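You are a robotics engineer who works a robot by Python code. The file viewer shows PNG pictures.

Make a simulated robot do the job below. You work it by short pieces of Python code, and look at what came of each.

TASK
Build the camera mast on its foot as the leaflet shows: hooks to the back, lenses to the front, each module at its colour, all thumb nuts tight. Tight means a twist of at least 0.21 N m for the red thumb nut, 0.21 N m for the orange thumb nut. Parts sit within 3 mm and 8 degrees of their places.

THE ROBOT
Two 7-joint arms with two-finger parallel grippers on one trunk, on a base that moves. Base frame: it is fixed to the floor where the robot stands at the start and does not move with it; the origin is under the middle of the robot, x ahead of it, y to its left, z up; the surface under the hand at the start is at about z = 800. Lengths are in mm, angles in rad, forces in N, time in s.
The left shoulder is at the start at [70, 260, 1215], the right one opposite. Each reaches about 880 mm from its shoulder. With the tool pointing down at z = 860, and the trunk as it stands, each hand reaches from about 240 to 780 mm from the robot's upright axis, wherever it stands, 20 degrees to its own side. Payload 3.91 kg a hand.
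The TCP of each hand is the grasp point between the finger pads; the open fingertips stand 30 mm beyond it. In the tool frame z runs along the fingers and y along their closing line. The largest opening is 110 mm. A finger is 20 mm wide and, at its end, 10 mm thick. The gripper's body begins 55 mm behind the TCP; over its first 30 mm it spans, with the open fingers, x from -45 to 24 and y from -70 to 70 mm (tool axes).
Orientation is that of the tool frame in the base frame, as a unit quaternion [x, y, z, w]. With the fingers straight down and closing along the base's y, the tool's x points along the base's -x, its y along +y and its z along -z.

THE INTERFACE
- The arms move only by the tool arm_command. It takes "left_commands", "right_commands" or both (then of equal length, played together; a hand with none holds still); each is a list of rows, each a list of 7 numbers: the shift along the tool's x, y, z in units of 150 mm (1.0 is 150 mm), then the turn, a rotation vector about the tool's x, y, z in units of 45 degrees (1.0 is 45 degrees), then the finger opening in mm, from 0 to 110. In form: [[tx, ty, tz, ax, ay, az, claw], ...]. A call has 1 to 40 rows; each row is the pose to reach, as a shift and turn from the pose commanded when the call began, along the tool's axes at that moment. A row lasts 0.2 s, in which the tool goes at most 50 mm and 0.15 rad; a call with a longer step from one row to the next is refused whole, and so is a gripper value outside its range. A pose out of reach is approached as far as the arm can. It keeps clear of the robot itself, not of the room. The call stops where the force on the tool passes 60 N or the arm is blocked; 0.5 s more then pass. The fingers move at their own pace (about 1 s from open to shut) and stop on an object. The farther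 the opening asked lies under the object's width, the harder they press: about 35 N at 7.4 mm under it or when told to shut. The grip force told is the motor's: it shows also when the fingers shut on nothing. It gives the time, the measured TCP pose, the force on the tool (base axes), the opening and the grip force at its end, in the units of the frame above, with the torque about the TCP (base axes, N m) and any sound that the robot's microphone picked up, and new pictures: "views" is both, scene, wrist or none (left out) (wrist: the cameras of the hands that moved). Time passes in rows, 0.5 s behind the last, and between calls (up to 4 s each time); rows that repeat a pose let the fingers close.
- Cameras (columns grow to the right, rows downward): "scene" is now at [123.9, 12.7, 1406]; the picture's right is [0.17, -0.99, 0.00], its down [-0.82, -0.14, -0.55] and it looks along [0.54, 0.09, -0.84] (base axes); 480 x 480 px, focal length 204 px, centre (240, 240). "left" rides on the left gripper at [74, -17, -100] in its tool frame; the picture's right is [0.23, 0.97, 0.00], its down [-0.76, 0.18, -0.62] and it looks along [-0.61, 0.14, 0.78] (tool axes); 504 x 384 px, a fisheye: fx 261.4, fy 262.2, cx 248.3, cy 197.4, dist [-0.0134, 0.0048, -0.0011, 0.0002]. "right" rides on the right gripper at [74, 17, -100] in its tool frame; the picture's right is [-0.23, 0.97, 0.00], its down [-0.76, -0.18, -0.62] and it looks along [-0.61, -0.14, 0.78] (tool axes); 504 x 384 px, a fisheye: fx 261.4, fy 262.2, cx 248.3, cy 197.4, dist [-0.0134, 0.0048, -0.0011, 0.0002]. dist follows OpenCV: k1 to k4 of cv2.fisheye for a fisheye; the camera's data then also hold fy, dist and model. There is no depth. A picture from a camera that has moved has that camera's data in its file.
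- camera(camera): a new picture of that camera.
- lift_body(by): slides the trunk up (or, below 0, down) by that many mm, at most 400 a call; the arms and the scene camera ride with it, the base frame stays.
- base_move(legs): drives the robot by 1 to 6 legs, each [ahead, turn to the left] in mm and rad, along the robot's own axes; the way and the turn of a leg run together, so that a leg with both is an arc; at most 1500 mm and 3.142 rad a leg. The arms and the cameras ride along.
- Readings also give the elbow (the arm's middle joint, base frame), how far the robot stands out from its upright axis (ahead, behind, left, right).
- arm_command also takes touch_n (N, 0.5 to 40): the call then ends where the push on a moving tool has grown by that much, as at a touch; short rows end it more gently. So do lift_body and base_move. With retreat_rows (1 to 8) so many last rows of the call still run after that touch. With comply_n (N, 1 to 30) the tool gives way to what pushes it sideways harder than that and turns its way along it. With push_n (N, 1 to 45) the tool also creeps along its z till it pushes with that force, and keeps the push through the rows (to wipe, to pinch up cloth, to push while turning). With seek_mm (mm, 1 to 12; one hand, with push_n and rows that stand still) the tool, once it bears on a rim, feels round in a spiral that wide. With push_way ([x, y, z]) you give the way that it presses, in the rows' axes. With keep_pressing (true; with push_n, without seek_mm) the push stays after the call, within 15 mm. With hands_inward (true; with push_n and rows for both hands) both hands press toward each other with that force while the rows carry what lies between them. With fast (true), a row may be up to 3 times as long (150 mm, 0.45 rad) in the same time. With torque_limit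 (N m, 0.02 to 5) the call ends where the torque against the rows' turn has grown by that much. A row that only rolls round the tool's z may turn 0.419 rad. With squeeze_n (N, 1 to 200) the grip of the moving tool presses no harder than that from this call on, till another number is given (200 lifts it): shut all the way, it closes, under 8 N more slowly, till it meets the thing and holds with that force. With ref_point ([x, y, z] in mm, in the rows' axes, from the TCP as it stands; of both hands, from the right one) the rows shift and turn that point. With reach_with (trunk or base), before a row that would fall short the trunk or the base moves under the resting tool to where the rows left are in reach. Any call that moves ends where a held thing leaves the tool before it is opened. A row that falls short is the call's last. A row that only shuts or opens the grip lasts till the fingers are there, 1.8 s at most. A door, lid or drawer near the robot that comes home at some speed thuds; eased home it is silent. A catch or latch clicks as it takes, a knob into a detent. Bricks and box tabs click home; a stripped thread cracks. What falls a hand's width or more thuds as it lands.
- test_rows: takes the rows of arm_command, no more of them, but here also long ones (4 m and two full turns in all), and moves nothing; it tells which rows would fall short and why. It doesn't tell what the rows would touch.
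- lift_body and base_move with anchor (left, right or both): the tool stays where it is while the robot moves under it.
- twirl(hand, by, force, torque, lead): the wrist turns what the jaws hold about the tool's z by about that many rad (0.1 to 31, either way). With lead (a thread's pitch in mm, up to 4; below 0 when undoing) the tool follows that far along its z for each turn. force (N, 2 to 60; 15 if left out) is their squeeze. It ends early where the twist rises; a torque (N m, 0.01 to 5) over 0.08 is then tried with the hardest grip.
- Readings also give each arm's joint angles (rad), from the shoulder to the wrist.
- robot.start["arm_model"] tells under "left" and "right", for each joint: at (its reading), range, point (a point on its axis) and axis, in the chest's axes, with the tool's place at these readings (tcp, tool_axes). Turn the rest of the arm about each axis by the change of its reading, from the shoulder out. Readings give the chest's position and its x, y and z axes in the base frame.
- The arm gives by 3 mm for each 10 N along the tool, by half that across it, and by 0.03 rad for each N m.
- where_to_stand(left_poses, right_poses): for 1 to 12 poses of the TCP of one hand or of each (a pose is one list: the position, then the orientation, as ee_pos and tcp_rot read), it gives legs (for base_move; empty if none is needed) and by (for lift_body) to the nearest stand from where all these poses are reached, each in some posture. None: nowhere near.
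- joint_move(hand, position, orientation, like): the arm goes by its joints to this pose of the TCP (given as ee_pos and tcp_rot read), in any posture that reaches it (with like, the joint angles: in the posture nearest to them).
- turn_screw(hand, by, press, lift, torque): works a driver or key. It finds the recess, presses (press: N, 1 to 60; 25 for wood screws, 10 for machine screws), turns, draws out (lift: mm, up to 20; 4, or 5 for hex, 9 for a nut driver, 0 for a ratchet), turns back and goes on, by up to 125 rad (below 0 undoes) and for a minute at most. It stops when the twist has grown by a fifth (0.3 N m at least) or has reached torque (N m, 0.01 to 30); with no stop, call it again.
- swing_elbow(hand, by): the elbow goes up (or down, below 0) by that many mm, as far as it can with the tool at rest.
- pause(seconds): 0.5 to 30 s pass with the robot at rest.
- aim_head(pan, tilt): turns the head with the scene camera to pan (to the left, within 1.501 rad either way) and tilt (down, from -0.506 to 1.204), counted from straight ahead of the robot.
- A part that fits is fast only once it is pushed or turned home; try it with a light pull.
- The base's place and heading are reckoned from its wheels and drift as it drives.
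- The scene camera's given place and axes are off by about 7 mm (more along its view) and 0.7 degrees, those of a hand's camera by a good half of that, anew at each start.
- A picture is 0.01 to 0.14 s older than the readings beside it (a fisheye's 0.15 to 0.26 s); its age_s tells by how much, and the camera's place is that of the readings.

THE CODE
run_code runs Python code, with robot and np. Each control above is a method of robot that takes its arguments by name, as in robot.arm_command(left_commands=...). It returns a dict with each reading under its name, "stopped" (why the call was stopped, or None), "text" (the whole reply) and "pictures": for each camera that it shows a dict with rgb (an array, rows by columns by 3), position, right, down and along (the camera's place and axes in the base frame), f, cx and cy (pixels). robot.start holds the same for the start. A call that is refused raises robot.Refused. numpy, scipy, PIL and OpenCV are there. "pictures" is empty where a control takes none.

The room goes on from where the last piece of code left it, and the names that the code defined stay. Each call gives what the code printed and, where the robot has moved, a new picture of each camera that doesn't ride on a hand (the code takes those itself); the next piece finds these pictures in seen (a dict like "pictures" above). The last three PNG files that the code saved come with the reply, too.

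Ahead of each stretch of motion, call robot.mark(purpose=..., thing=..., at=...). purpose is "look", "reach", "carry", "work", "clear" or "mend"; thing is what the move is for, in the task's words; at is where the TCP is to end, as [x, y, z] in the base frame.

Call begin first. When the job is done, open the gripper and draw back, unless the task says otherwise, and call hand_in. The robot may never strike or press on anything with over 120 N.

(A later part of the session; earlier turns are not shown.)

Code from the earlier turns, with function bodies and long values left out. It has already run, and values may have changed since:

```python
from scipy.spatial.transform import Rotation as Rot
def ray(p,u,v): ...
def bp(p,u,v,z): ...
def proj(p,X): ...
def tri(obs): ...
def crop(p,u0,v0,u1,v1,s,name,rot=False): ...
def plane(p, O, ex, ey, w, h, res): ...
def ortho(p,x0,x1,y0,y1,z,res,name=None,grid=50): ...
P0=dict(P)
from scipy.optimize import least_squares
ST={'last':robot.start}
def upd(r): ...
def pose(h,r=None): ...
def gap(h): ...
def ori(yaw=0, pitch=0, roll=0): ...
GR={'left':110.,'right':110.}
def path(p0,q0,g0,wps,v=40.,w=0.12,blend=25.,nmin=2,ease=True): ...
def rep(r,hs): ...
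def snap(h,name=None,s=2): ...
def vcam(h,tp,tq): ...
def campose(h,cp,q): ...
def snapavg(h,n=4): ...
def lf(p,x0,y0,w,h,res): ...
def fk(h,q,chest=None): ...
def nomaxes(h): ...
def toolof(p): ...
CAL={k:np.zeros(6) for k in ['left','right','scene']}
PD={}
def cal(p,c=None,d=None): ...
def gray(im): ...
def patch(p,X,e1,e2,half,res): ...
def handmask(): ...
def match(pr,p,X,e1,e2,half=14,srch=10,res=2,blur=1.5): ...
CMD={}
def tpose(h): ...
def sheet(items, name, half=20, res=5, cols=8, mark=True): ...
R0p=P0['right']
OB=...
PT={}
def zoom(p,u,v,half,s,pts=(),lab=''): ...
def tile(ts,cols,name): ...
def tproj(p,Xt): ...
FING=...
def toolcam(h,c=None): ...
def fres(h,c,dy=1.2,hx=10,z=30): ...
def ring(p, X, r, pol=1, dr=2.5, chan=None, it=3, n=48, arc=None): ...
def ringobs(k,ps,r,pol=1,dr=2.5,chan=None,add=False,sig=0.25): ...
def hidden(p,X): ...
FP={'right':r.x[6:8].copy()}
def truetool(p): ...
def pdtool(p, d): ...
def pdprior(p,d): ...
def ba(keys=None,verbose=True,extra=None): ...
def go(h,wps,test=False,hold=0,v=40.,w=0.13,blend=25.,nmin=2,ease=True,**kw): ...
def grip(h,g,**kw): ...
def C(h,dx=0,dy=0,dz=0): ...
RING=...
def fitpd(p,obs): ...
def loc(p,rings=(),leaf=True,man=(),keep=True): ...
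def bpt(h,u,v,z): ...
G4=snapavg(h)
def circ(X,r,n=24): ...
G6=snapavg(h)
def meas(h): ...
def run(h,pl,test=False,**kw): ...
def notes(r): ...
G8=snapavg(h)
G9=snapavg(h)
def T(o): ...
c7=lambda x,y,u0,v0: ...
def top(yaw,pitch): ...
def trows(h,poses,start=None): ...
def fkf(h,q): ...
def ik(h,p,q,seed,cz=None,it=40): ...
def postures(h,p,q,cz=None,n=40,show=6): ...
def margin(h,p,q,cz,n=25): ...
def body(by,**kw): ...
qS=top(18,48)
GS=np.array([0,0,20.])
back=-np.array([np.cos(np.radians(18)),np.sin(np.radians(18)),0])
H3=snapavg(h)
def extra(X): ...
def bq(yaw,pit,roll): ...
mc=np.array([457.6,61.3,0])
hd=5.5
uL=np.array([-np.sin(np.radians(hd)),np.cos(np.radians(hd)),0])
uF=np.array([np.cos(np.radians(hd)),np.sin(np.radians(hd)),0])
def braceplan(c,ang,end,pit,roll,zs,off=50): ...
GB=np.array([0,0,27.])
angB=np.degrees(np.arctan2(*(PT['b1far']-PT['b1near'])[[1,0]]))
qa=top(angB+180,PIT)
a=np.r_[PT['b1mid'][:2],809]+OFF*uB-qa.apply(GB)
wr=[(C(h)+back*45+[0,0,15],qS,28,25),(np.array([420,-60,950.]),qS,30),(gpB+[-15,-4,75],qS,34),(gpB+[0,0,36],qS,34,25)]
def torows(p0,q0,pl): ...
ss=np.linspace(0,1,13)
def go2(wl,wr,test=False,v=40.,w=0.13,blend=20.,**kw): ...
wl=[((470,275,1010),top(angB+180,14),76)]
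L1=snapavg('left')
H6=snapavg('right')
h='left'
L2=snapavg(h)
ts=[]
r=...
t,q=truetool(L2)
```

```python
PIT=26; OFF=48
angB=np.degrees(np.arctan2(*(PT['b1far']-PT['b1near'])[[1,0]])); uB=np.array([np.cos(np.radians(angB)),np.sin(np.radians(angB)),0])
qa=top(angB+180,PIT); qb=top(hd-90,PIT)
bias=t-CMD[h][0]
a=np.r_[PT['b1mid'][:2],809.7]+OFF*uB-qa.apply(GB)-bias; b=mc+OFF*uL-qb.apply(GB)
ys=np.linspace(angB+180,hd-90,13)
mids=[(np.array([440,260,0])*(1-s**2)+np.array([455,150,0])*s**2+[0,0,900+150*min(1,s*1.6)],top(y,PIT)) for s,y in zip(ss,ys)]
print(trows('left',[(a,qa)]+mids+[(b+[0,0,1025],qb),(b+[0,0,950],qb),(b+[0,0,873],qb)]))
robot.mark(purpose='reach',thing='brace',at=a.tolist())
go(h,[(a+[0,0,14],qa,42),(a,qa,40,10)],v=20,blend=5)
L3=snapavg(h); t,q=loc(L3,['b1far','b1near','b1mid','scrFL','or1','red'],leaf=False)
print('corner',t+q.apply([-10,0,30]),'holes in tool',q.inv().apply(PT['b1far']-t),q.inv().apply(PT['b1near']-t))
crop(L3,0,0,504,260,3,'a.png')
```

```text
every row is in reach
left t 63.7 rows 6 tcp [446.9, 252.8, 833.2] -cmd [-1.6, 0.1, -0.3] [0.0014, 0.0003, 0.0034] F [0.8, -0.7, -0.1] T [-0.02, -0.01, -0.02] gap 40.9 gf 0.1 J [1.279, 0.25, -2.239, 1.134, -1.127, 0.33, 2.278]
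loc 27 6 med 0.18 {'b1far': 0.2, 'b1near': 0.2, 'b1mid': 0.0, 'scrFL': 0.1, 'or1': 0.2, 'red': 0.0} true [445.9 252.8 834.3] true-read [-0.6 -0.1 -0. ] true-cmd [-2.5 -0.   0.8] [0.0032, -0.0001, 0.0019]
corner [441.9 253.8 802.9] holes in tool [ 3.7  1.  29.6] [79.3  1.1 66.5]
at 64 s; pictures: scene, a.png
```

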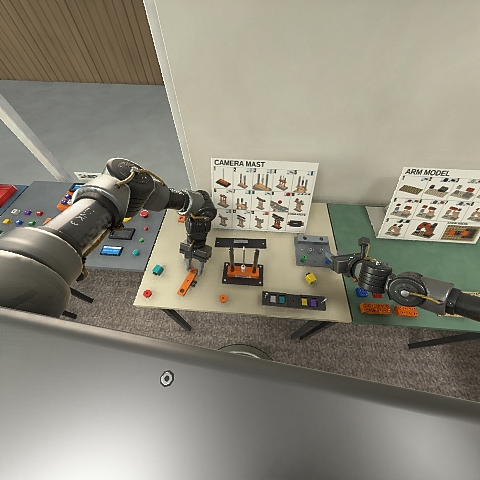

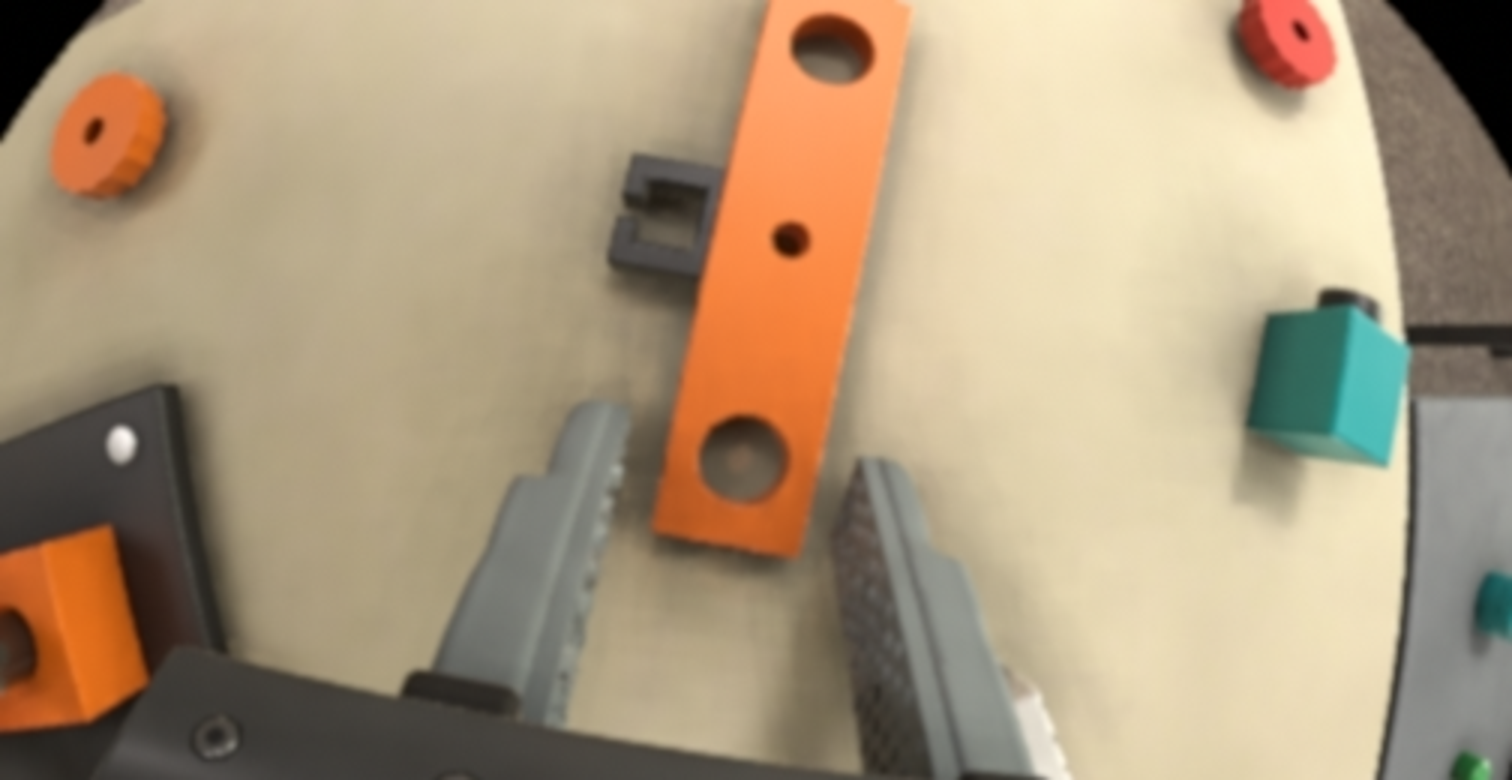

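```python
grip(h,0)
L4=snapavg(h); PD[L4['id']]=PD[L3['id']].copy(); t,q=loc(L4,['scrFL','or1','red'],leaf=False,man=[],keep=False)
def inhand(p,t,q,X,r,pol=1,dr=2.5):
    Y,rr,e=ring(p,X,r,pol,dr); return q.inv().apply(Y-t),round(rr,2),round(e,2)
BR={k:inhand(L4,t,q,PT['b1'+k],r) for k,r in(('far',8.2),('mid',3.3),('near',8.2))}; print(BR)
BR={k:v[0] for k,v in BR.items()}; BR['up']=q.inv().apply([0,0,1])
hv=np.r_[PT['rodtop'][:2],1009.5+8+8]-qb.apply(BR['mid'])
print(hv)
c0=C(h)
pl=[]; n=36
for i in range(1,n+1):
    s=i/n; e=s*s*(3-2*s)
    sy=np.clip((i-2)/(n-2),0,1); sy=np.interp(sy,[0,.06,.94,1],[0,.03,.97,1])
    zz=c0[2]+(hv[2]+8-c0[2])*np.interp(s,[0,.04,.15,.5,.62,1],[0,.04,.35,.95,1,1])-8*np.clip((s-.85)/.15,0,1)
    f=np.clip((s-.45)/.55,0,1); f=f*f*(3-2*f)
    xy=c0[:2]*(1-f)+(hv+uF*32)[:2]*f
    pl.append((np.r_[xy,zz],top(angB+180+(hd-90-angB-180)*sy,PIT),0))
print(max((pl[i][1].inv()*pl[i+1][1]).magnitude() for i in range(n-1)),max(np.linalg.norm(pl[i][0]-pl[i+1][0]) for i in range(n-1)))
run(h,pl,test=True)
```

```text
left t 64.5 rows 1 tcp [447.1, 253.2, 832.7] -cmd [-1.4, 0.4, -0.8] [0.0015, -0.0002, 0.0027] F [-0.4, -0.1, -0.4] T [-0.03, -0.01, -0.03] gap 27.1 gf 34.8 J [1.279, 0.248, -2.241, 1.127, -1.127, 0.333, 2.274]
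loc 28 3 med 0.18 {'scrFL': 0.2, 'or1': 0.3, 'red': 0.0} true [446.9 252.7 833.2] true-read [ 0.3 -0.1 -0.8] true-cmd [-1.6 -0.1 -0.3] [0.0028, -0.0022, 0.0014]
{'far': (array([ 5.3,  0.5, 29.1]), np.float64(8.26), 0.1), 'mid': (array([43.2,  0.6, 47.5]), np.float64(3.41), 0.04), 'near': (array([80.9,  0.8, 65.8]), np.float64(8.22), 0.04)}
[ 452.2  120.3 1049.2]
0.13785014772567758 17.51558163703669
36 every row is in reach
at 65 s; pictures: scene
```

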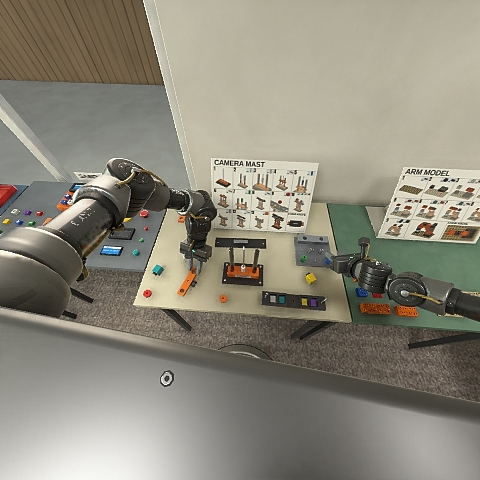

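```python
robot.mark(purpose='carry',thing='brace',at=(hv-[0,0,150]).tolist())
run(h,pl)
L5=snapavg(h); crop(L5,0,0,504,260,3,'a.png')
t,q=loc(L5,['scrFL','scrFR','or1','barhole','green','sp1'],leaf=True)
print({k:inhand(L5,t,q,t+q.apply(BR[k]),r) for k,r in(('far',8.2),('mid',3.3),('near',8.2))})
```

```text
left t 72.2 rows 36 tcp [482.9, 121.7, 1048.6] -cmd [-1.2, -1.7, -0.6] [-0.0028, 0.0016, -0.0002] F [-0.2, -0.4, -0.3] T [0.01, -0.04, 0.01] gap 27.1 gf 34.9 J [1.679, 0.565, -2.061, 1.958, -0.684, -0.01, -1.712]
loc 29 9 med 0.13 {'scrFR': 0.1, 'or1': 0.1, 'barhole': 0.0} true [ 482.4  122.7 1049.9] true-read [0.3 1.7 0.4] true-cmd [-1.7 -0.7  0.7] [-0.0006, 0.001, 0.0035]
{'far': (array([ 4.9,  0.4, 28.9]), np.float64(8.38), 0.19), 'mid': (array([42.7,  0.4, 47.2]), np.float64(3.6), 0.07), 'near': (array([80.3,  0.7, 65.6]), np.float64(8.45), 0.08)}
at 72 s; pictures: scene, a.png
```

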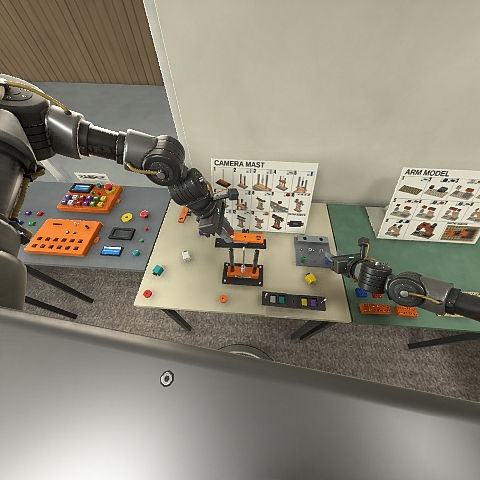

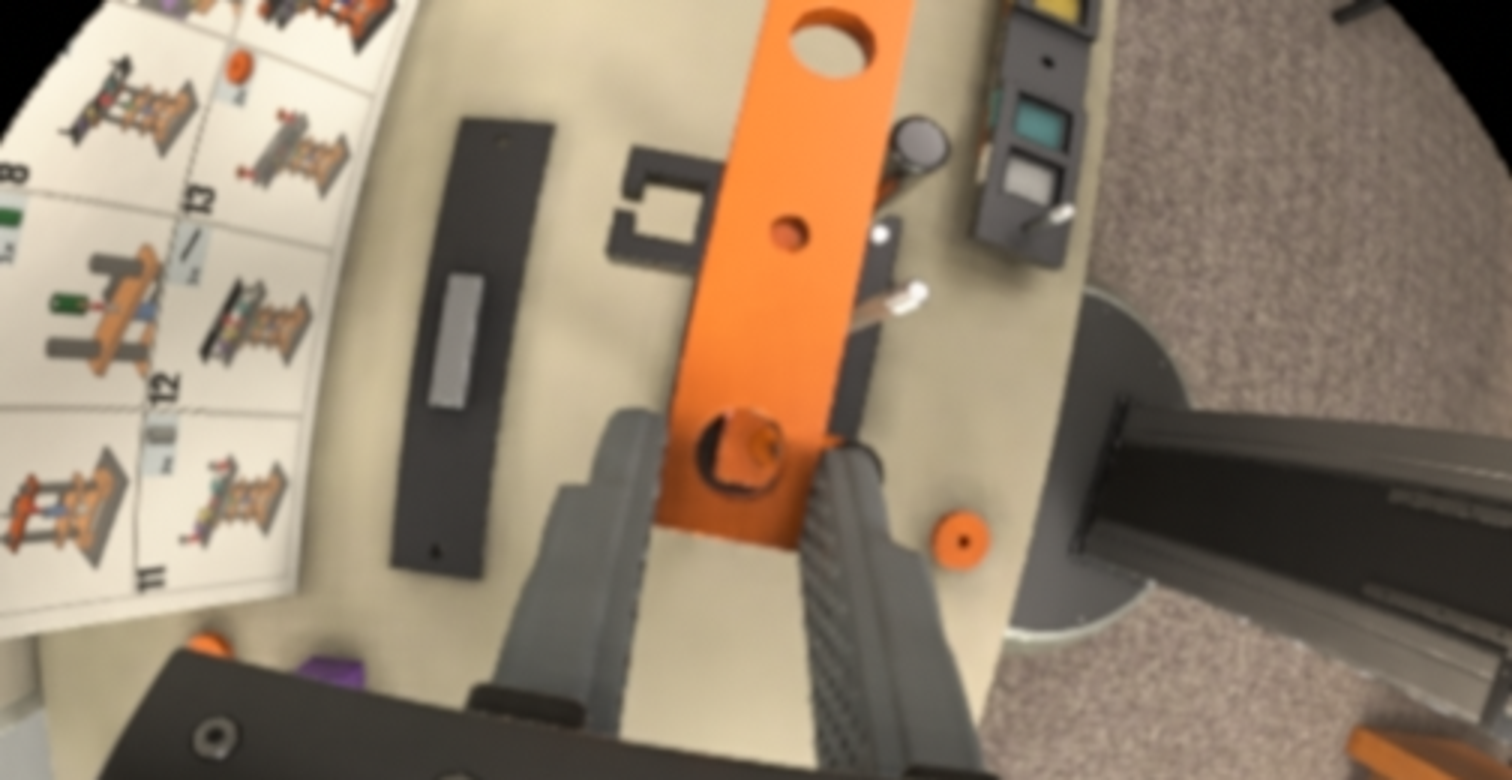

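```python
t,q=truetool(L5)
print('rod',proj(cal(L5),PT['rodtop']),ring(L5,PT['tR'],6.6,-1,1.2),PT['tR'],PT['tL'])
tile([zoom(L5,305,96,15,12,proj(cal(L5),circ(PT['rodtop'],2,12))),zoom(L5,306,47,15,12,proj(cal(L5),circ(PT['tR'],6.7,16))),zoom(L5,283,155,15,12,proj(cal(L5),circ(PT['tL'],7.8,16)))],3,'a.png')
BR={k:(BR[k]+inhand(L5,t,q,t+q.apply(BR[k]),r)[0]*2)/3 for k,r in(('far',8.2),('mid',3.3),('near',8.2))}|{'up':BR['up']}
for k,n in(('far','tL'),('mid','rodtop'),('near','tR')): print(k,t+q.apply(BR[k])-PT[n])
print(np.round(q.apply(BR['up']),4).tolist())
```

```text
rod [305.7  95.8] (array([461.5,  18.7, 988. ]), np.float64(5.869936560079293), 0.09977315642451279) [461.5  19.2 988. ] [453.1 102.1 988. ]
far [30.5  3.4 38.1]
mid [30.4  2.7 16.6]
near [30.1  2.8 38.2]
[-0.0023, 0.0018, 1.0]
at 72 s; pictures: a.png
```

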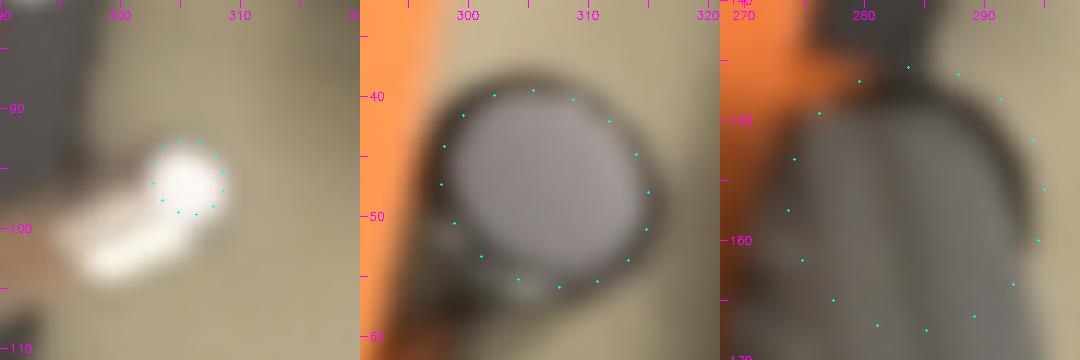

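```python
PT['tL']=np.array([453.4,102.9,988.])
go(h,[(C(h,-30.3,-2.6,-4.5),None)],v=15,nmin=3)
L6=snapavg(h); crop(L6,0,0,504,260,3,'a.png')
t,q=loc(L6,['scrBR','scrBL','or1','barhole','green','sp1'],leaf=True)
for k,n in(('far','tL'),('mid','rodtop'),('near','tR')): print(k,t+q.apply(BR[k])-PT[n])
tile([zoom(L6,*np.round(proj(cal(L6),PT['rodtop'])).astype(int),20,10,proj(cal(L6),circ(PT['rodtop'],2,12))),zoom(L6,246,153,20,10,proj(cal(L6),circ(PT['tL'],6.3,16)))],2,'b.png')
```

```text
left t 73.4 rows 5 tcp [451.8, 120.1, 1044.2] -cmd [-1.9, -0.7, -0.5] [-0.0021, 0.0014, 0.0027] F [-0.1, -0.8, -0.6] T [-0.03, 0.03, 0.0] gap 27.1 gf 34.4 J [1.663, 0.583, -2.059, 2.061, -0.688, -0.098, -1.665]
loc 30 7 med 0.18 {'or1': 0.3, 'barhole': 0.2} true [ 452.3  119.9 1044.4] true-read [ 1.5  0.2 -0.2] true-cmd [-1.5 -0.9 -0.4] [-0.0014, -0.0048, 0.0015]
far [ 0.2 -0.2 32.6]
mid [ 0.3 -0.1 11.2]
near [-0.  -0.1 32.9]
at 73 s; pictures: scene, a.png, b.png
```

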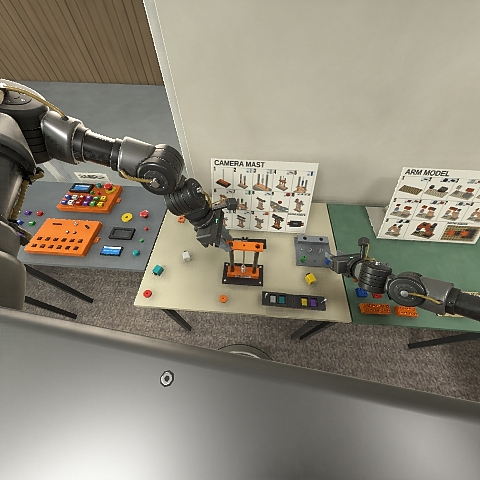

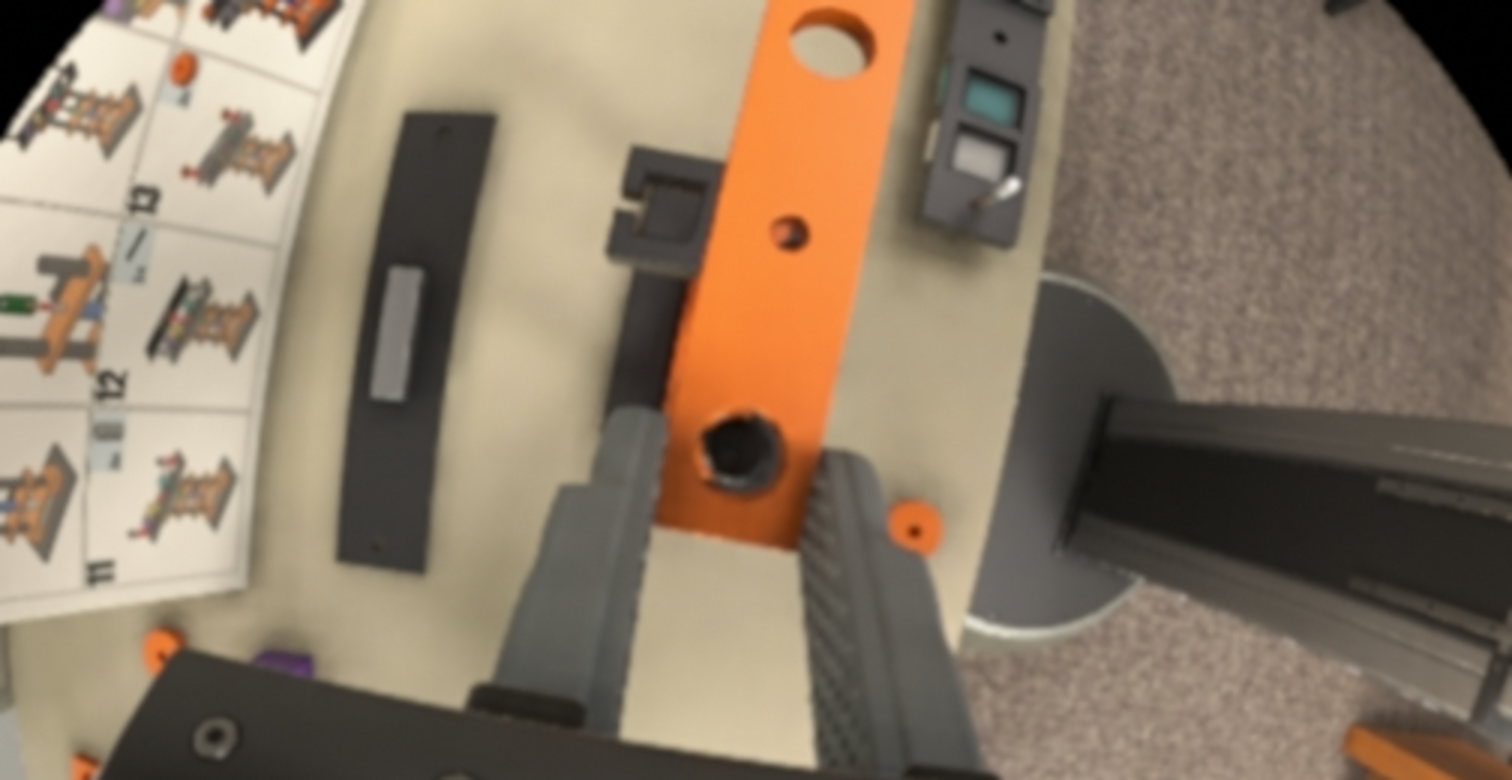

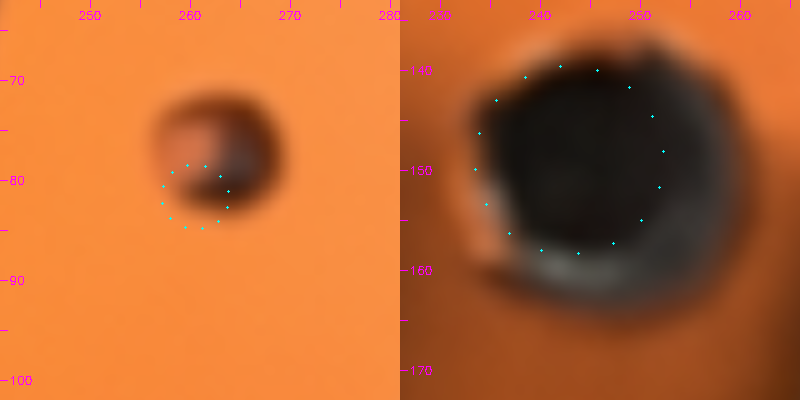

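```python
z0=CMD[h][0][2]
r=go(h,[(C(h,-0.2,0.1,-38),None)],v=4,ease=False,touch_n=4)
print('sank',z0-CMD[h][0][2])
L7=snapavg(h); crop(L7,0,0,504,260,3,'a.png')
```

```text
left t 75.8 rows 10 tcp [452.9, 120.6, 1005.7] -cmd [-0.7, -0.3, -1.0] [-0.0023, 0.0014, 0.0015] F [0.1, 0.9, -0.3] T [0.04, 0.01, 0.03] gap 27.1 gf 34.3 J [1.573, 0.569, -2.077, 1.998, -0.646, -0.138, -1.742]
sank 37.999999999999886
at 76 s; pictures: scene, a.png
```

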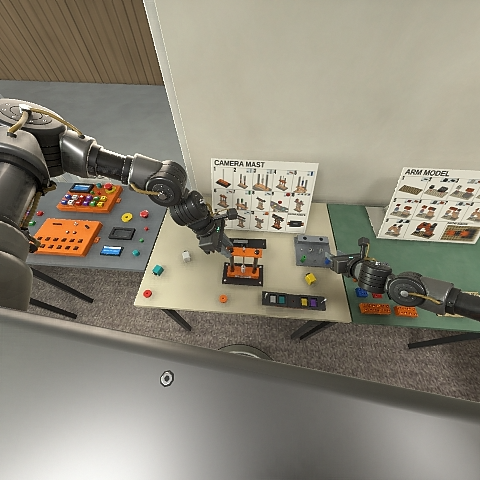

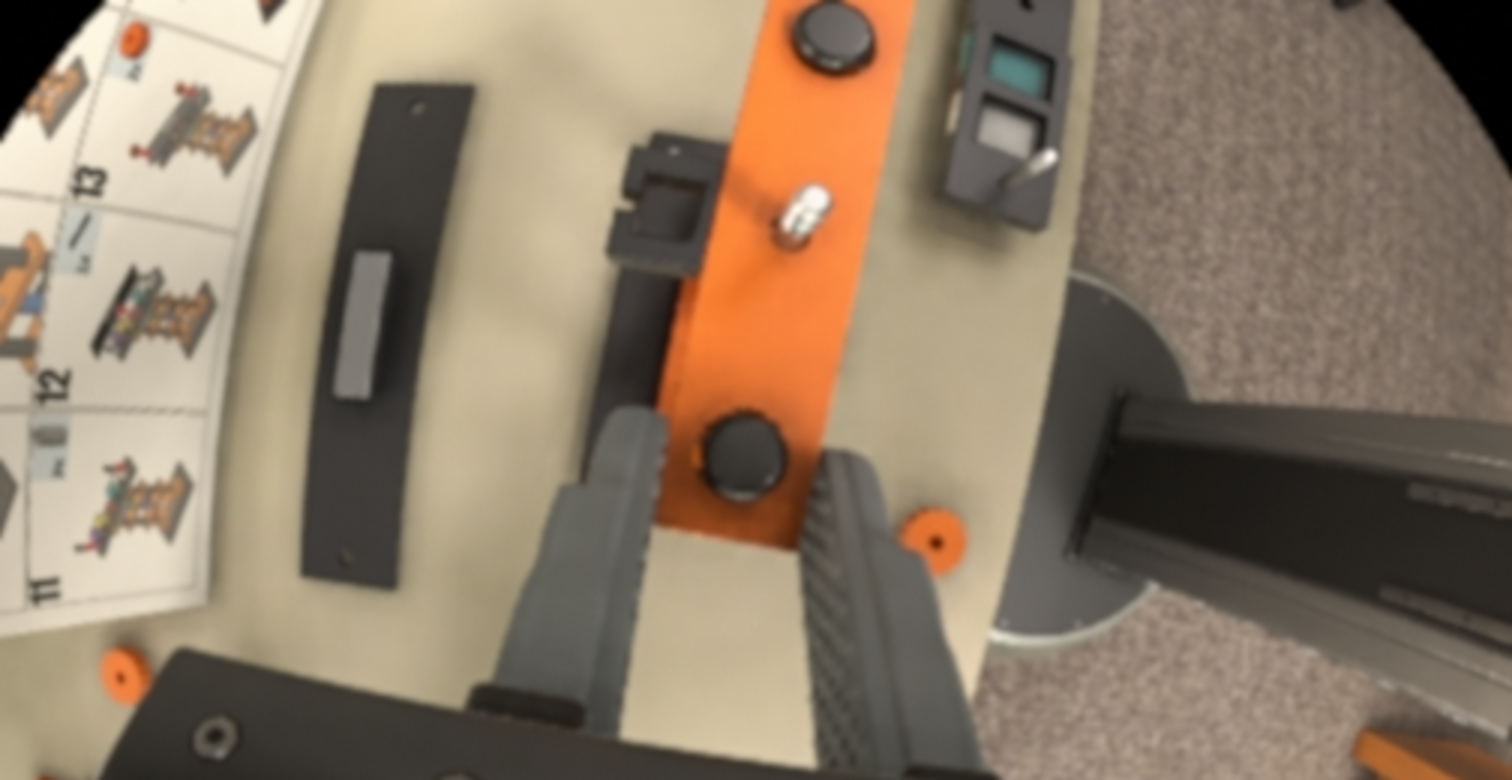

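```python
r=go(h,[(C(h,0,0.2,-100),None,0,12),(C(h,0,0.2,-108),None,0,3)],blend=2,ease=False,touch_n=4)
print('sank',z0-CMD[h][0][2])
L8=snapavg(h); crop(L8,0,0,504,260,3,'a.png')
t,q=loc(L8,['scrBR','scrBL','or1','scrFL','scrFR'],leaf=True,keep=False)
print({k:inhand(L8,t,q,t+q.apply(BR[k]),r) for k,r in(('near',8.2),)},BR, t+q.apply(BR['mid']))
```

```text
left t 81.2 rows 12 tcp [452.4, 119.7, 901.8] -cmd [-1.2, -1.4, -0.5] [-0.0043, 0.0003, 0.0017] F [0.9, 0.1, 1.0] T [-0.08, 0.03, 0.04] gap 27.1 gf 35.0 J [1.353, 0.515, -2.133, 1.78, -0.494, -0.173, -1.937]
  | stopped in row 12 (left hand): the force on the tool changed by as much as was asked; the commanded pose now lies on the row's line, as far along as the tool got
sank 142.42499458333862
loc 32 1 med 0.07 {'scrBR': 0.1} true [450.7 120.3 902.5] true-read [ 0.5  0.3 -0.1] true-cmd [-2.8 -0.8  0.2] [-0.0037, 0.0025, 0.0072]
{'near': (array([80.6,  0.8, 65.7]), np.float64(8.43), 0.16)} {'far': array([ 5. ,  0.5, 28.9]), 'mid': array([42.9,  0.5, 47.3]), 'near': array([80.5,  0.7, 65.7]), 'up': array([ 0.4,  0. , -0.9])} [456.3  61.2 879. ]
at 81 s; pictures: scene, a.png
```

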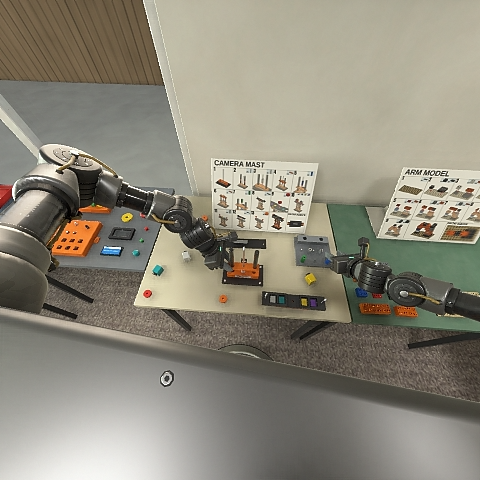

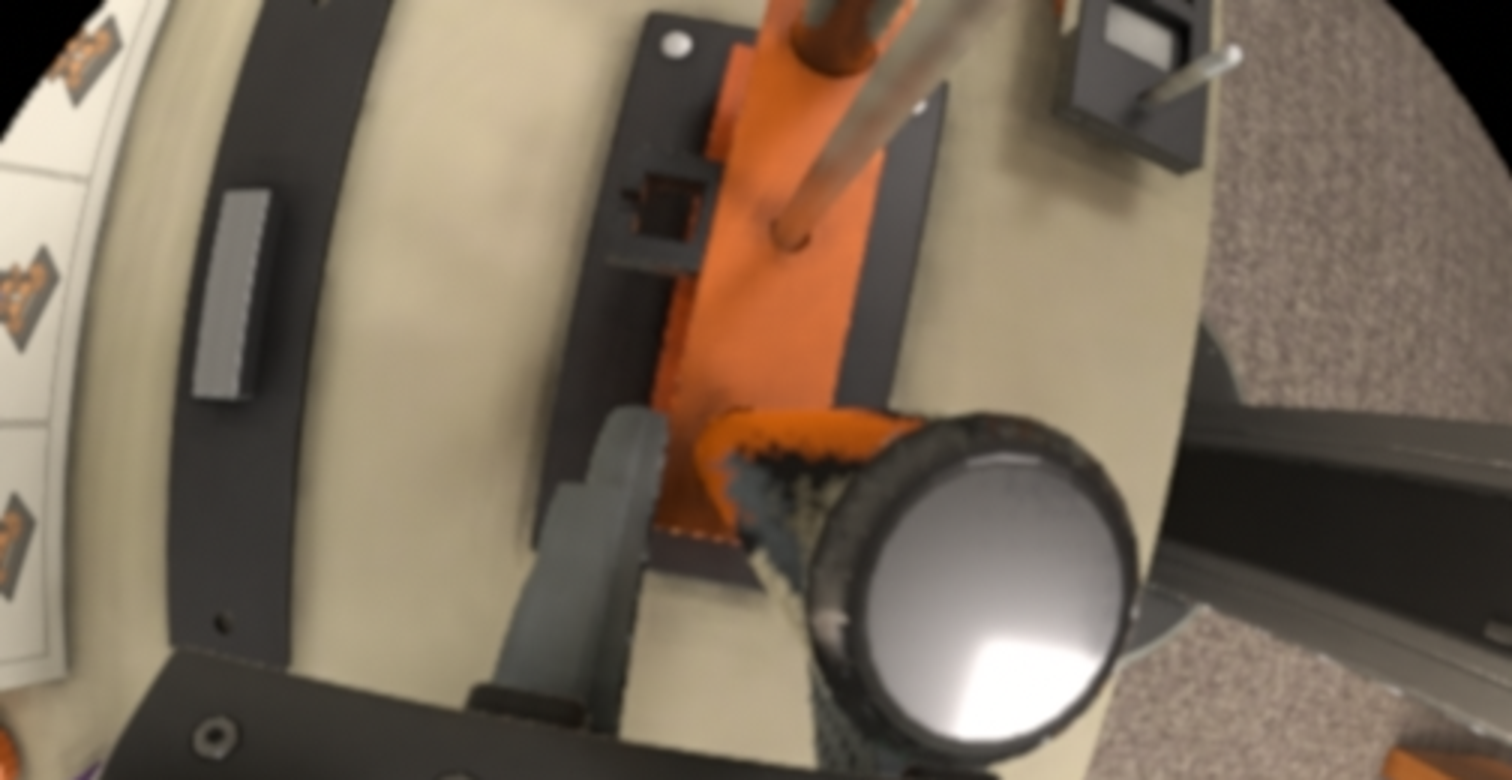

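```python
for k in('b1far','b1mid','b1near','white'): RING.pop(k,None)
t,q=truetool(H6)
Xw,rw,e=ring(H6,PT['blue'],8,0,1.5); Xi=ring(H6,PT['blue'],3.5,1,1.5); print(Xw,rw,e,Xi)
d=np.r_[(Xw[:2]+Xi[0][:2])/2,844.2]-(t+q.apply(GS)); print(d)
robot.mark(purpose='clear',thing='brace',at=[450,170,950])
grip('left',40)
wl=[(C('left')+uL*35+[0,0,35],qb,40,22),((530,290,1010),top(-40,12),44),((600,370,1020),top(0,6),46)]
wr=[(C('right',d[0],d[1],d[2]+12),None,30),(C('right',*d),None,28)]
go2(wl,wr,test=True)
robot.mark(purpose='reach',thing='blue sleeve',at=C('right',*d).tolist())
go2(wl,wr)
h='right'
grip(h,0)
H7=snapavg(h); PD[H7['id']]=PD[H6['id']].copy(); t,q=loc(H7,['sp1','sp2','green','tb1','tb2'])
Xs,rs,e=ring(H7,PT['blue'],3.5,1,1.8); Xo,ro,eo=ring(H7,PT['blue'],8,0,1.2); print(Xs,rs,e,Xo,ro,eo)
tile([zoom(H7,245,160,50,8,proj(cal(H7),np.vstack([circ(Xs,rs),circ(Xs,8)])))],1,'a.png')
```

```text
[ 566.4 -269.6  853.6] 7.897047918528354 0.12581148557824928 (array([ 565.9, -269.5,  853.6]), np.float64(3.4068166994884463), 0.17002266567664837)
[  1.   -0.6 -34.9]
left t 81.9 rows 1 tcp [451.8, 119.5, 900.9] -cmd [-1.7, -1.6, -1.4] [0.0052, 0.0029, 0.0013] F [0.6, 0.2, -0.4] T [0.01, 0.02, 0.01] gap 39.8 gf 0.0 J [1.354, 0.51, -2.135, 1.78, -0.503, -0.176, -1.93]
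16 every row is in reach
left t 85.7 rows 16 tcp [598.4, 369.4, 1016.7] -cmd [-1.6, -0.6, -3.3] [0.0007, 0.0035, -0.0041] F [0.1, 0.4, 0.6] gap 46.1 J [1.648, 0.67, -2.079, 1.393, -1.052, 0.07, -0.829]
right t 85.7 rows 16 tcp [552.7, -275.0, 858.2] -cmd [-0.2, -0.5, -0.3] [0.0038, 0.0035, -0.0017] F [0.1, -0.6, 0.9] gap 29.1 J [0.815, 0.824, -1.717, 1.623, 0.145, -0.565, -1.785]
right t 86.5 rows 1 tcp [552.9, -274.8, 857.9] -cmd [0.0, -0.3, -0.6] [0.0037, 0.0042, -0.0016] F [0.8, 1.2, -0.6] T [-0.01, 0.03, 0.02] gap 14.8 gf 35.1 J [0.815, 0.822, -1.717, 1.621, 0.145, -0.565, -1.785]
loc 33 15 med 0.11 {'sp1': 0.0, 'sp2': 0.1, 'green': 0.1, 'tb1': 0.1, 'tb2': 0.0} true [ 552.2 -274.9  857.6] true-read [-0.   0.6  0.7] true-cmd [-0.7 -0.4 -0.9] [0.0051, 0.0048, -0.0024]
[ 566.3 -270.6  853.6] 3.360023684627469 0.08479062308868102 [ 566.1 -269.6  853.6] 8.412672402229713 0.39211299378834497
at 87 s; pictures: scene, a.png
```

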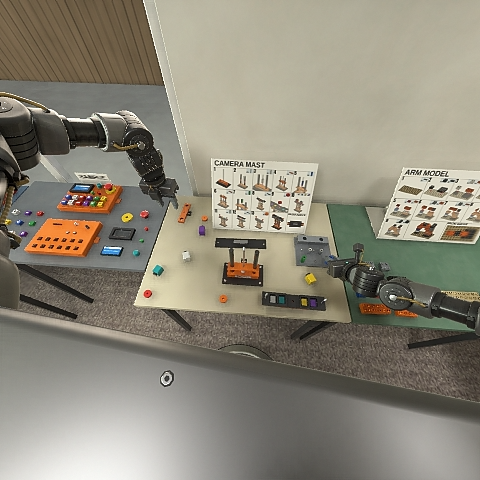

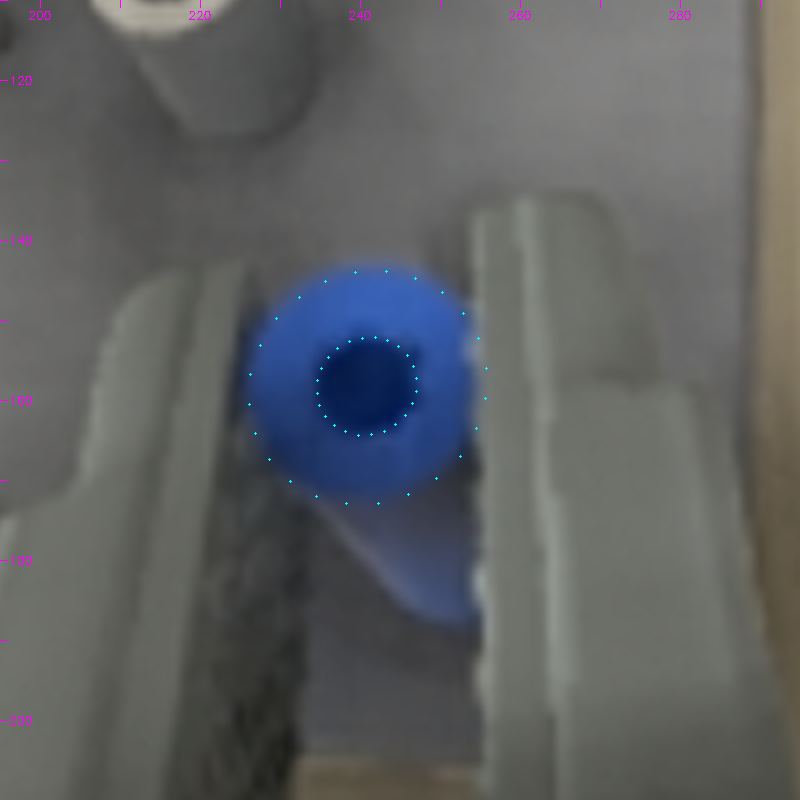

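```python
def sleeve(Xs,t,q,L):
    up=q.inv().apply([0,0,1]); up[1]=0; up/=np.linalg.norm(up); tp=q.inv().apply(Xs-t)
    return dict(top=tp,up=up,bot=tp-L*up)
SL=sleeve(Xs,t,q,46.3); print(SL)
RING.pop('blue',None)
hv=PT['rodtop']+[1.2,0.3,6]-qS.apply(SL['bot'])
wp=[(C(h,0,0,35),qS,0,20),((535,-240,950),qS),(hv+[0,-90,6],qS),(hv+[0,-12,3],qS,0,30),(hv,qS,0,15)]
go(h,wp,test=True)
robot.mark(purpose='carry',thing='blue sleeve',at=(hv-[0,0,139]).tolist())
go(h,wp,blend=15)
H8=snapavg(h); crop(H8,0,0,504,260,3,'a.png')
t,q=loc(H8,['sp1','sp2','green','tb1','tb2','red','b2near'])
print('bottom - rodtop',t+q.apply(SL['bot'])-PT['rodtop'],np.round(q.apply(SL['up']),4).tolist(),inhand(H8,t,q,t+q.apply(SL['top']),3.4,1,1.5),ring(H8,PT['tR'],7.8,1,2))
```

```text
{'top': array([ 6.9,  0.2, 13.6]), 'up': array([ 0.7,  0. , -0.7]), 'bot': array([-27.4,   0.2,  44.6])}
16 every row is in reach
right t 91.1 rows 16 tcp [445.2, 57.9, 1066.7] -cmd [0.8, 1.0, 0.9] [0.0054, 0.0018, -0.0033] F [0.0, -0.1, -0.1] T [0.01, -0.01, -0.01] gap 14.7 gf 35.3 J [1.772, -0.408, -2.197, 2.039, -1.363, -0.843, 0.719]
loc 34 33 med 0.1 {'sp1': 0.3, 'sp2': 0.2, 'green': 0.2, 'tb1': 0.1, 'tb2': 0.2, 'b2near': 0.2} true [ 445.1   57.  1065.7] true-read [ 0.1 -0.8 -0.6] true-cmd [ 0.7  0.2 -0.1] [0.0073, 0.0046, -0.0058]
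bottom - rodtop [1.7 0.8 5.9] [0.0017, -0.0083, 1.0] (array([ 6.9,  0.2, 13.5]), np.float64(3.27), 0.08) (array([460.1,  18.5, 988. ]), np.float64(7.239296573074519), 0.2893686816564127)
at 91 s; pictures: scene, a.png
```

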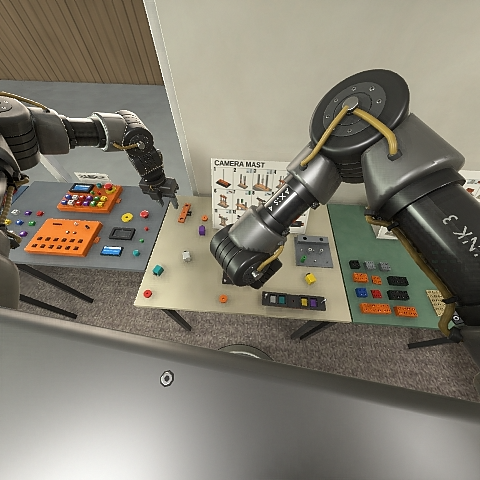

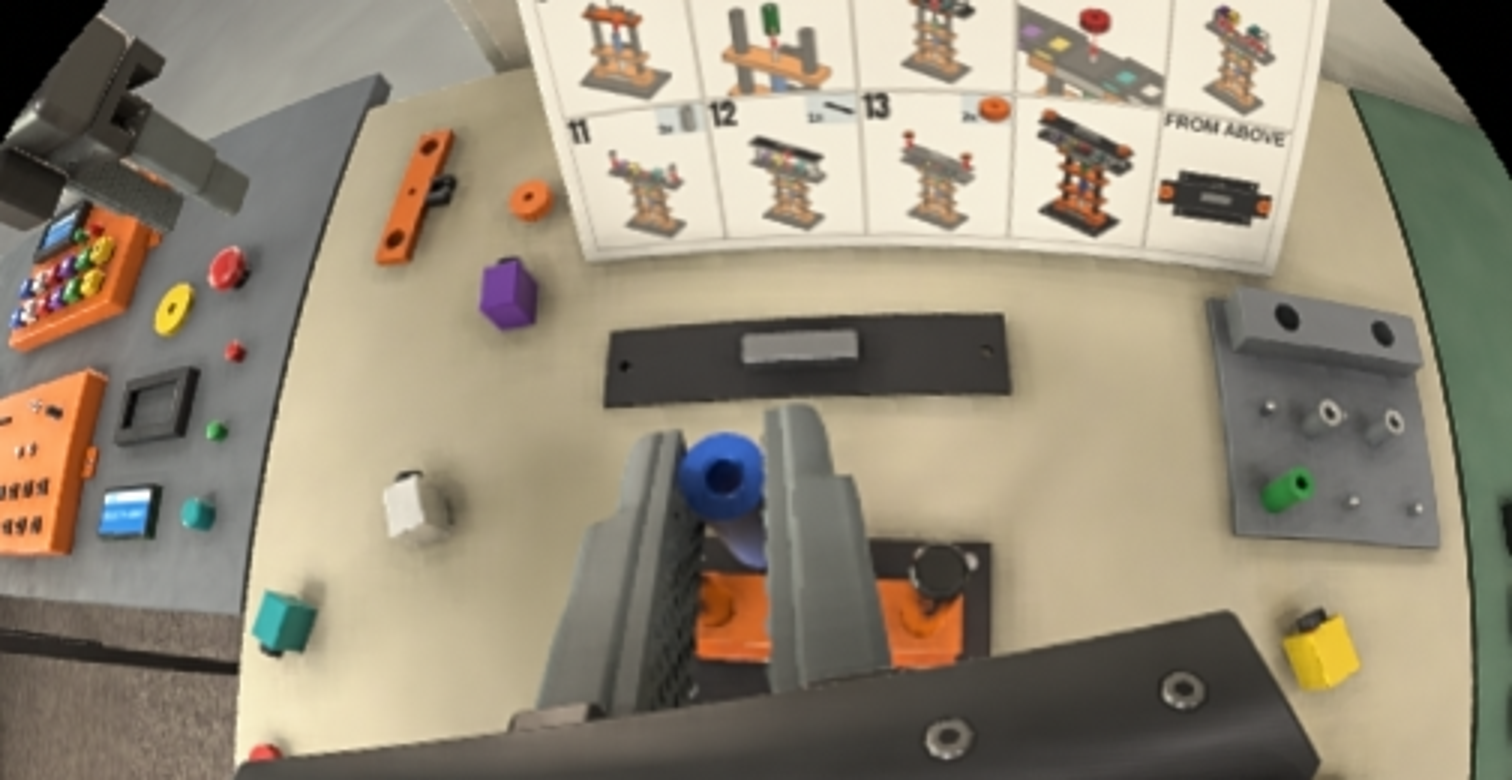

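```python
qS2=Rot.from_rotvec([-0.005,-0.002,0])*qS
sh=-(t+q.apply(SL['bot'])-PT['rodtop']); sh[2]=0; sh-=qS2.apply(SL['bot'])-qS.apply(SL['bot']); sh[2]=0; print(sh)
wp=[(C(h,*sh)+[0,0,-3],qS2,0,2),(C(h,*sh)+[0,0,-16],qS2,0,4),(C(h,*sh)+[0,0,-130],qS2,0,12),(C(h,*sh)+[0,0,-141],qS2,0,4)]
go(h,wp,blend=1,ease=False,test=True)
print(ST['last']['right_elbow'])
for dz in (0,-40,-80,-140): print(dz); postures('right',C(h,0,0,dz),qS,show=5,n=50)
```

```text
[-1.8 -0.5  0. ]
18 every row is in reach
[402.4, -86.8, 1417.8]
0
   elbow [ 406.  -89. 1410.] [1.75, -0.4, -2.18, 2.04, -1.4, -0.85, 0.72] 0.0
   elbow [ 409.  -95. 1403.] [1.73, -0.38, -2.16, 2.04, -1.43, -0.86, 0.71] 0.02
   elbow [ 362. -282. 1126.] [0.88, 0.14, -1.61, 2.09, 0.38, -1.73, -2.11] 0.28
   elbow [ 200. -147. 1029.] [0.3, -0.26, -0.56, 2.04, -1.47, -1.83, -1.52] 0.0
   elbow [ 215. -172. 1027.] [0.34, -0.19, -0.65, 2.05, -1.3, -1.8, -1.56] 0.17
   elbow [ 362. -282. 1126.] [0.88, 0.14, -1.61, 2.09, 0.38, -1.73, -2.11] 0.28
-40
   elbow [ 411.  -93. 1368.] [1.63, -0.39, -2.24, 1.96, -1.38, -0.93, 0.66] 0.01
   elbow [ 408. -217. 1200.] [1.16, -0.05, -2.23, 1.95, 1.46, -1.73, -2.51] 0.0
   elbow [ 333. -291. 1095.] [0.76, 0.16, -1.46, 2.02, -0.13, -1.62, -1.77] 0.38
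   elbow [ 256. -214. 1039.] [0.46, -0.06, -0.86, 1.96, -1.39, -1.71, -1.19] 0.08
   elbow [ 250. -205. 1037.] [0.44, -0.09, -0.82, 1.95, -1.47, -1.73, -1.16] 0.0
   elbow [ 333. -291. 1095.] [0.76, 0.16, -1.46, 2.02, -0.13, -1.62, -1.77] 0.38
-80
   elbow [ 413. -102. 1327.] [1.51, -0.37, -2.28, 1.86, -1.33, -1.02, 0.55] 0.03
   elbow [ 353. -295. 1117.] [0.86, 0.17, -1.68, 1.94, 0.03, -1.53, -1.7] 0.47
   elbow [ 330. -253. 1090.] [0.73, 0.06, -1.29, 1.87, -1.27, -1.57, -0.81] 0.2
   elbow [  68.  -92. 1026.] [-0.07, -0.4, -0.78, 1.89, 1.1, -0.9, 2.21] 0.0
   elbow [  97. -122. 1014.] [0.02, -0.31, -0.91, 1.88, 1.22, -0.96, 2.3] 0.09
   elbow [ 353. -295. 1117.] [0.86, 0.17, -1.68, 1.94, 0.03, -1.53, -1.7] 0.47
-140
   elbow [ 403.  -94. 1293.] [1.42, -0.4, -2.45, 1.72, -1.08, -1.06, 0.4] 0.0
   elbow [ 381. -270. 1149.] [0.98, 0.1, -1.88, 1.79, -0.35, -1.41, -1.1] 0.51
   elbow [ 350. -282. 1111.] [0.86, 0.14, -1.93, 1.78, 0.51, -1.4, -1.94] 0.54
   elbow [ 284. -265. 1053.] [0.61, 0.09, -1.74, 1.73, 1.07, -1.29, -2.72] 0.28
   elbow [ 113. -185.  997.] [0.07, -0.13, -1.02, 1.74, 0.98, -0.94, 2.78] 0.22
   elbow [ 364. -283. 1128.] [0.92, 0.14, -1.92, 1.79, 0.18, -1.41, -1.62] 0.54
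at 91 s; pictures: scene
```

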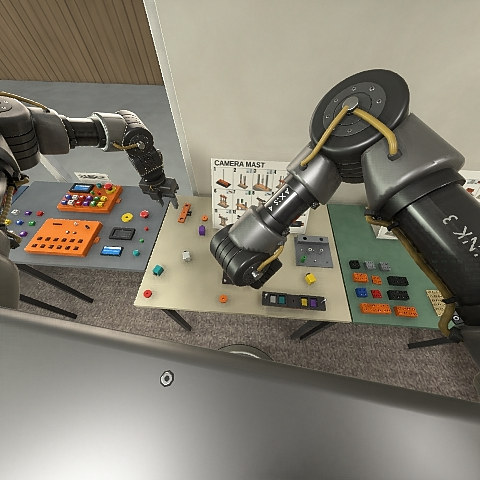

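```python
z0=CMD[h][0][2]
r=go(h,wp,blend=1,ease=False,touch_n=6)
print('sank',z0-CMD[h][0][2])
H9=snapavg(h); crop(H9,0,0,504,260,3,'a.png')
t,q=loc(H9,['b2near','green','scrBL','scrFL','scrBR'],keep=False); print('top',t+q.apply(SL['top']),inhand(H9,t,q,t+q.apply(SL['top']),8,0,1.2))
```

```text
right t 97.9 rows 18 tcp [443.0, 57.8, 928.7] -cmd [0.5, 1.5, 0.4] [0.0009, 0.0021, -0.005] F [0.8, -0.2, 1.2] T [-0.02, -0.03, 0.04] gap 14.7 gf 34.9 J [1.306, -0.25, -2.232, 1.717, -1.164, -1.168, 0.187]
  | stopped in row 18 (right hand): the force on the tool changed by as much as was asked; the commanded pose now lies on the row's line, as far along as the tool got
sank 137.54457475741924
loc 35 8 med 0.17 {'b2near': 0.2, 'green': 0.4, 'scrBL': 0.6} true [442.6  57.2 927.9] true-read [ 0.2 -0.6 -1.4] true-cmd [-0.   0.9 -0.3] [0.003, 0.0032, -0.0038]
top [456.6  61.5 923.9] (array([ 7.2, -1. , 13.9]), np.float64(8.43), 0.25)
at 98 s; pictures: scene, a.png
```

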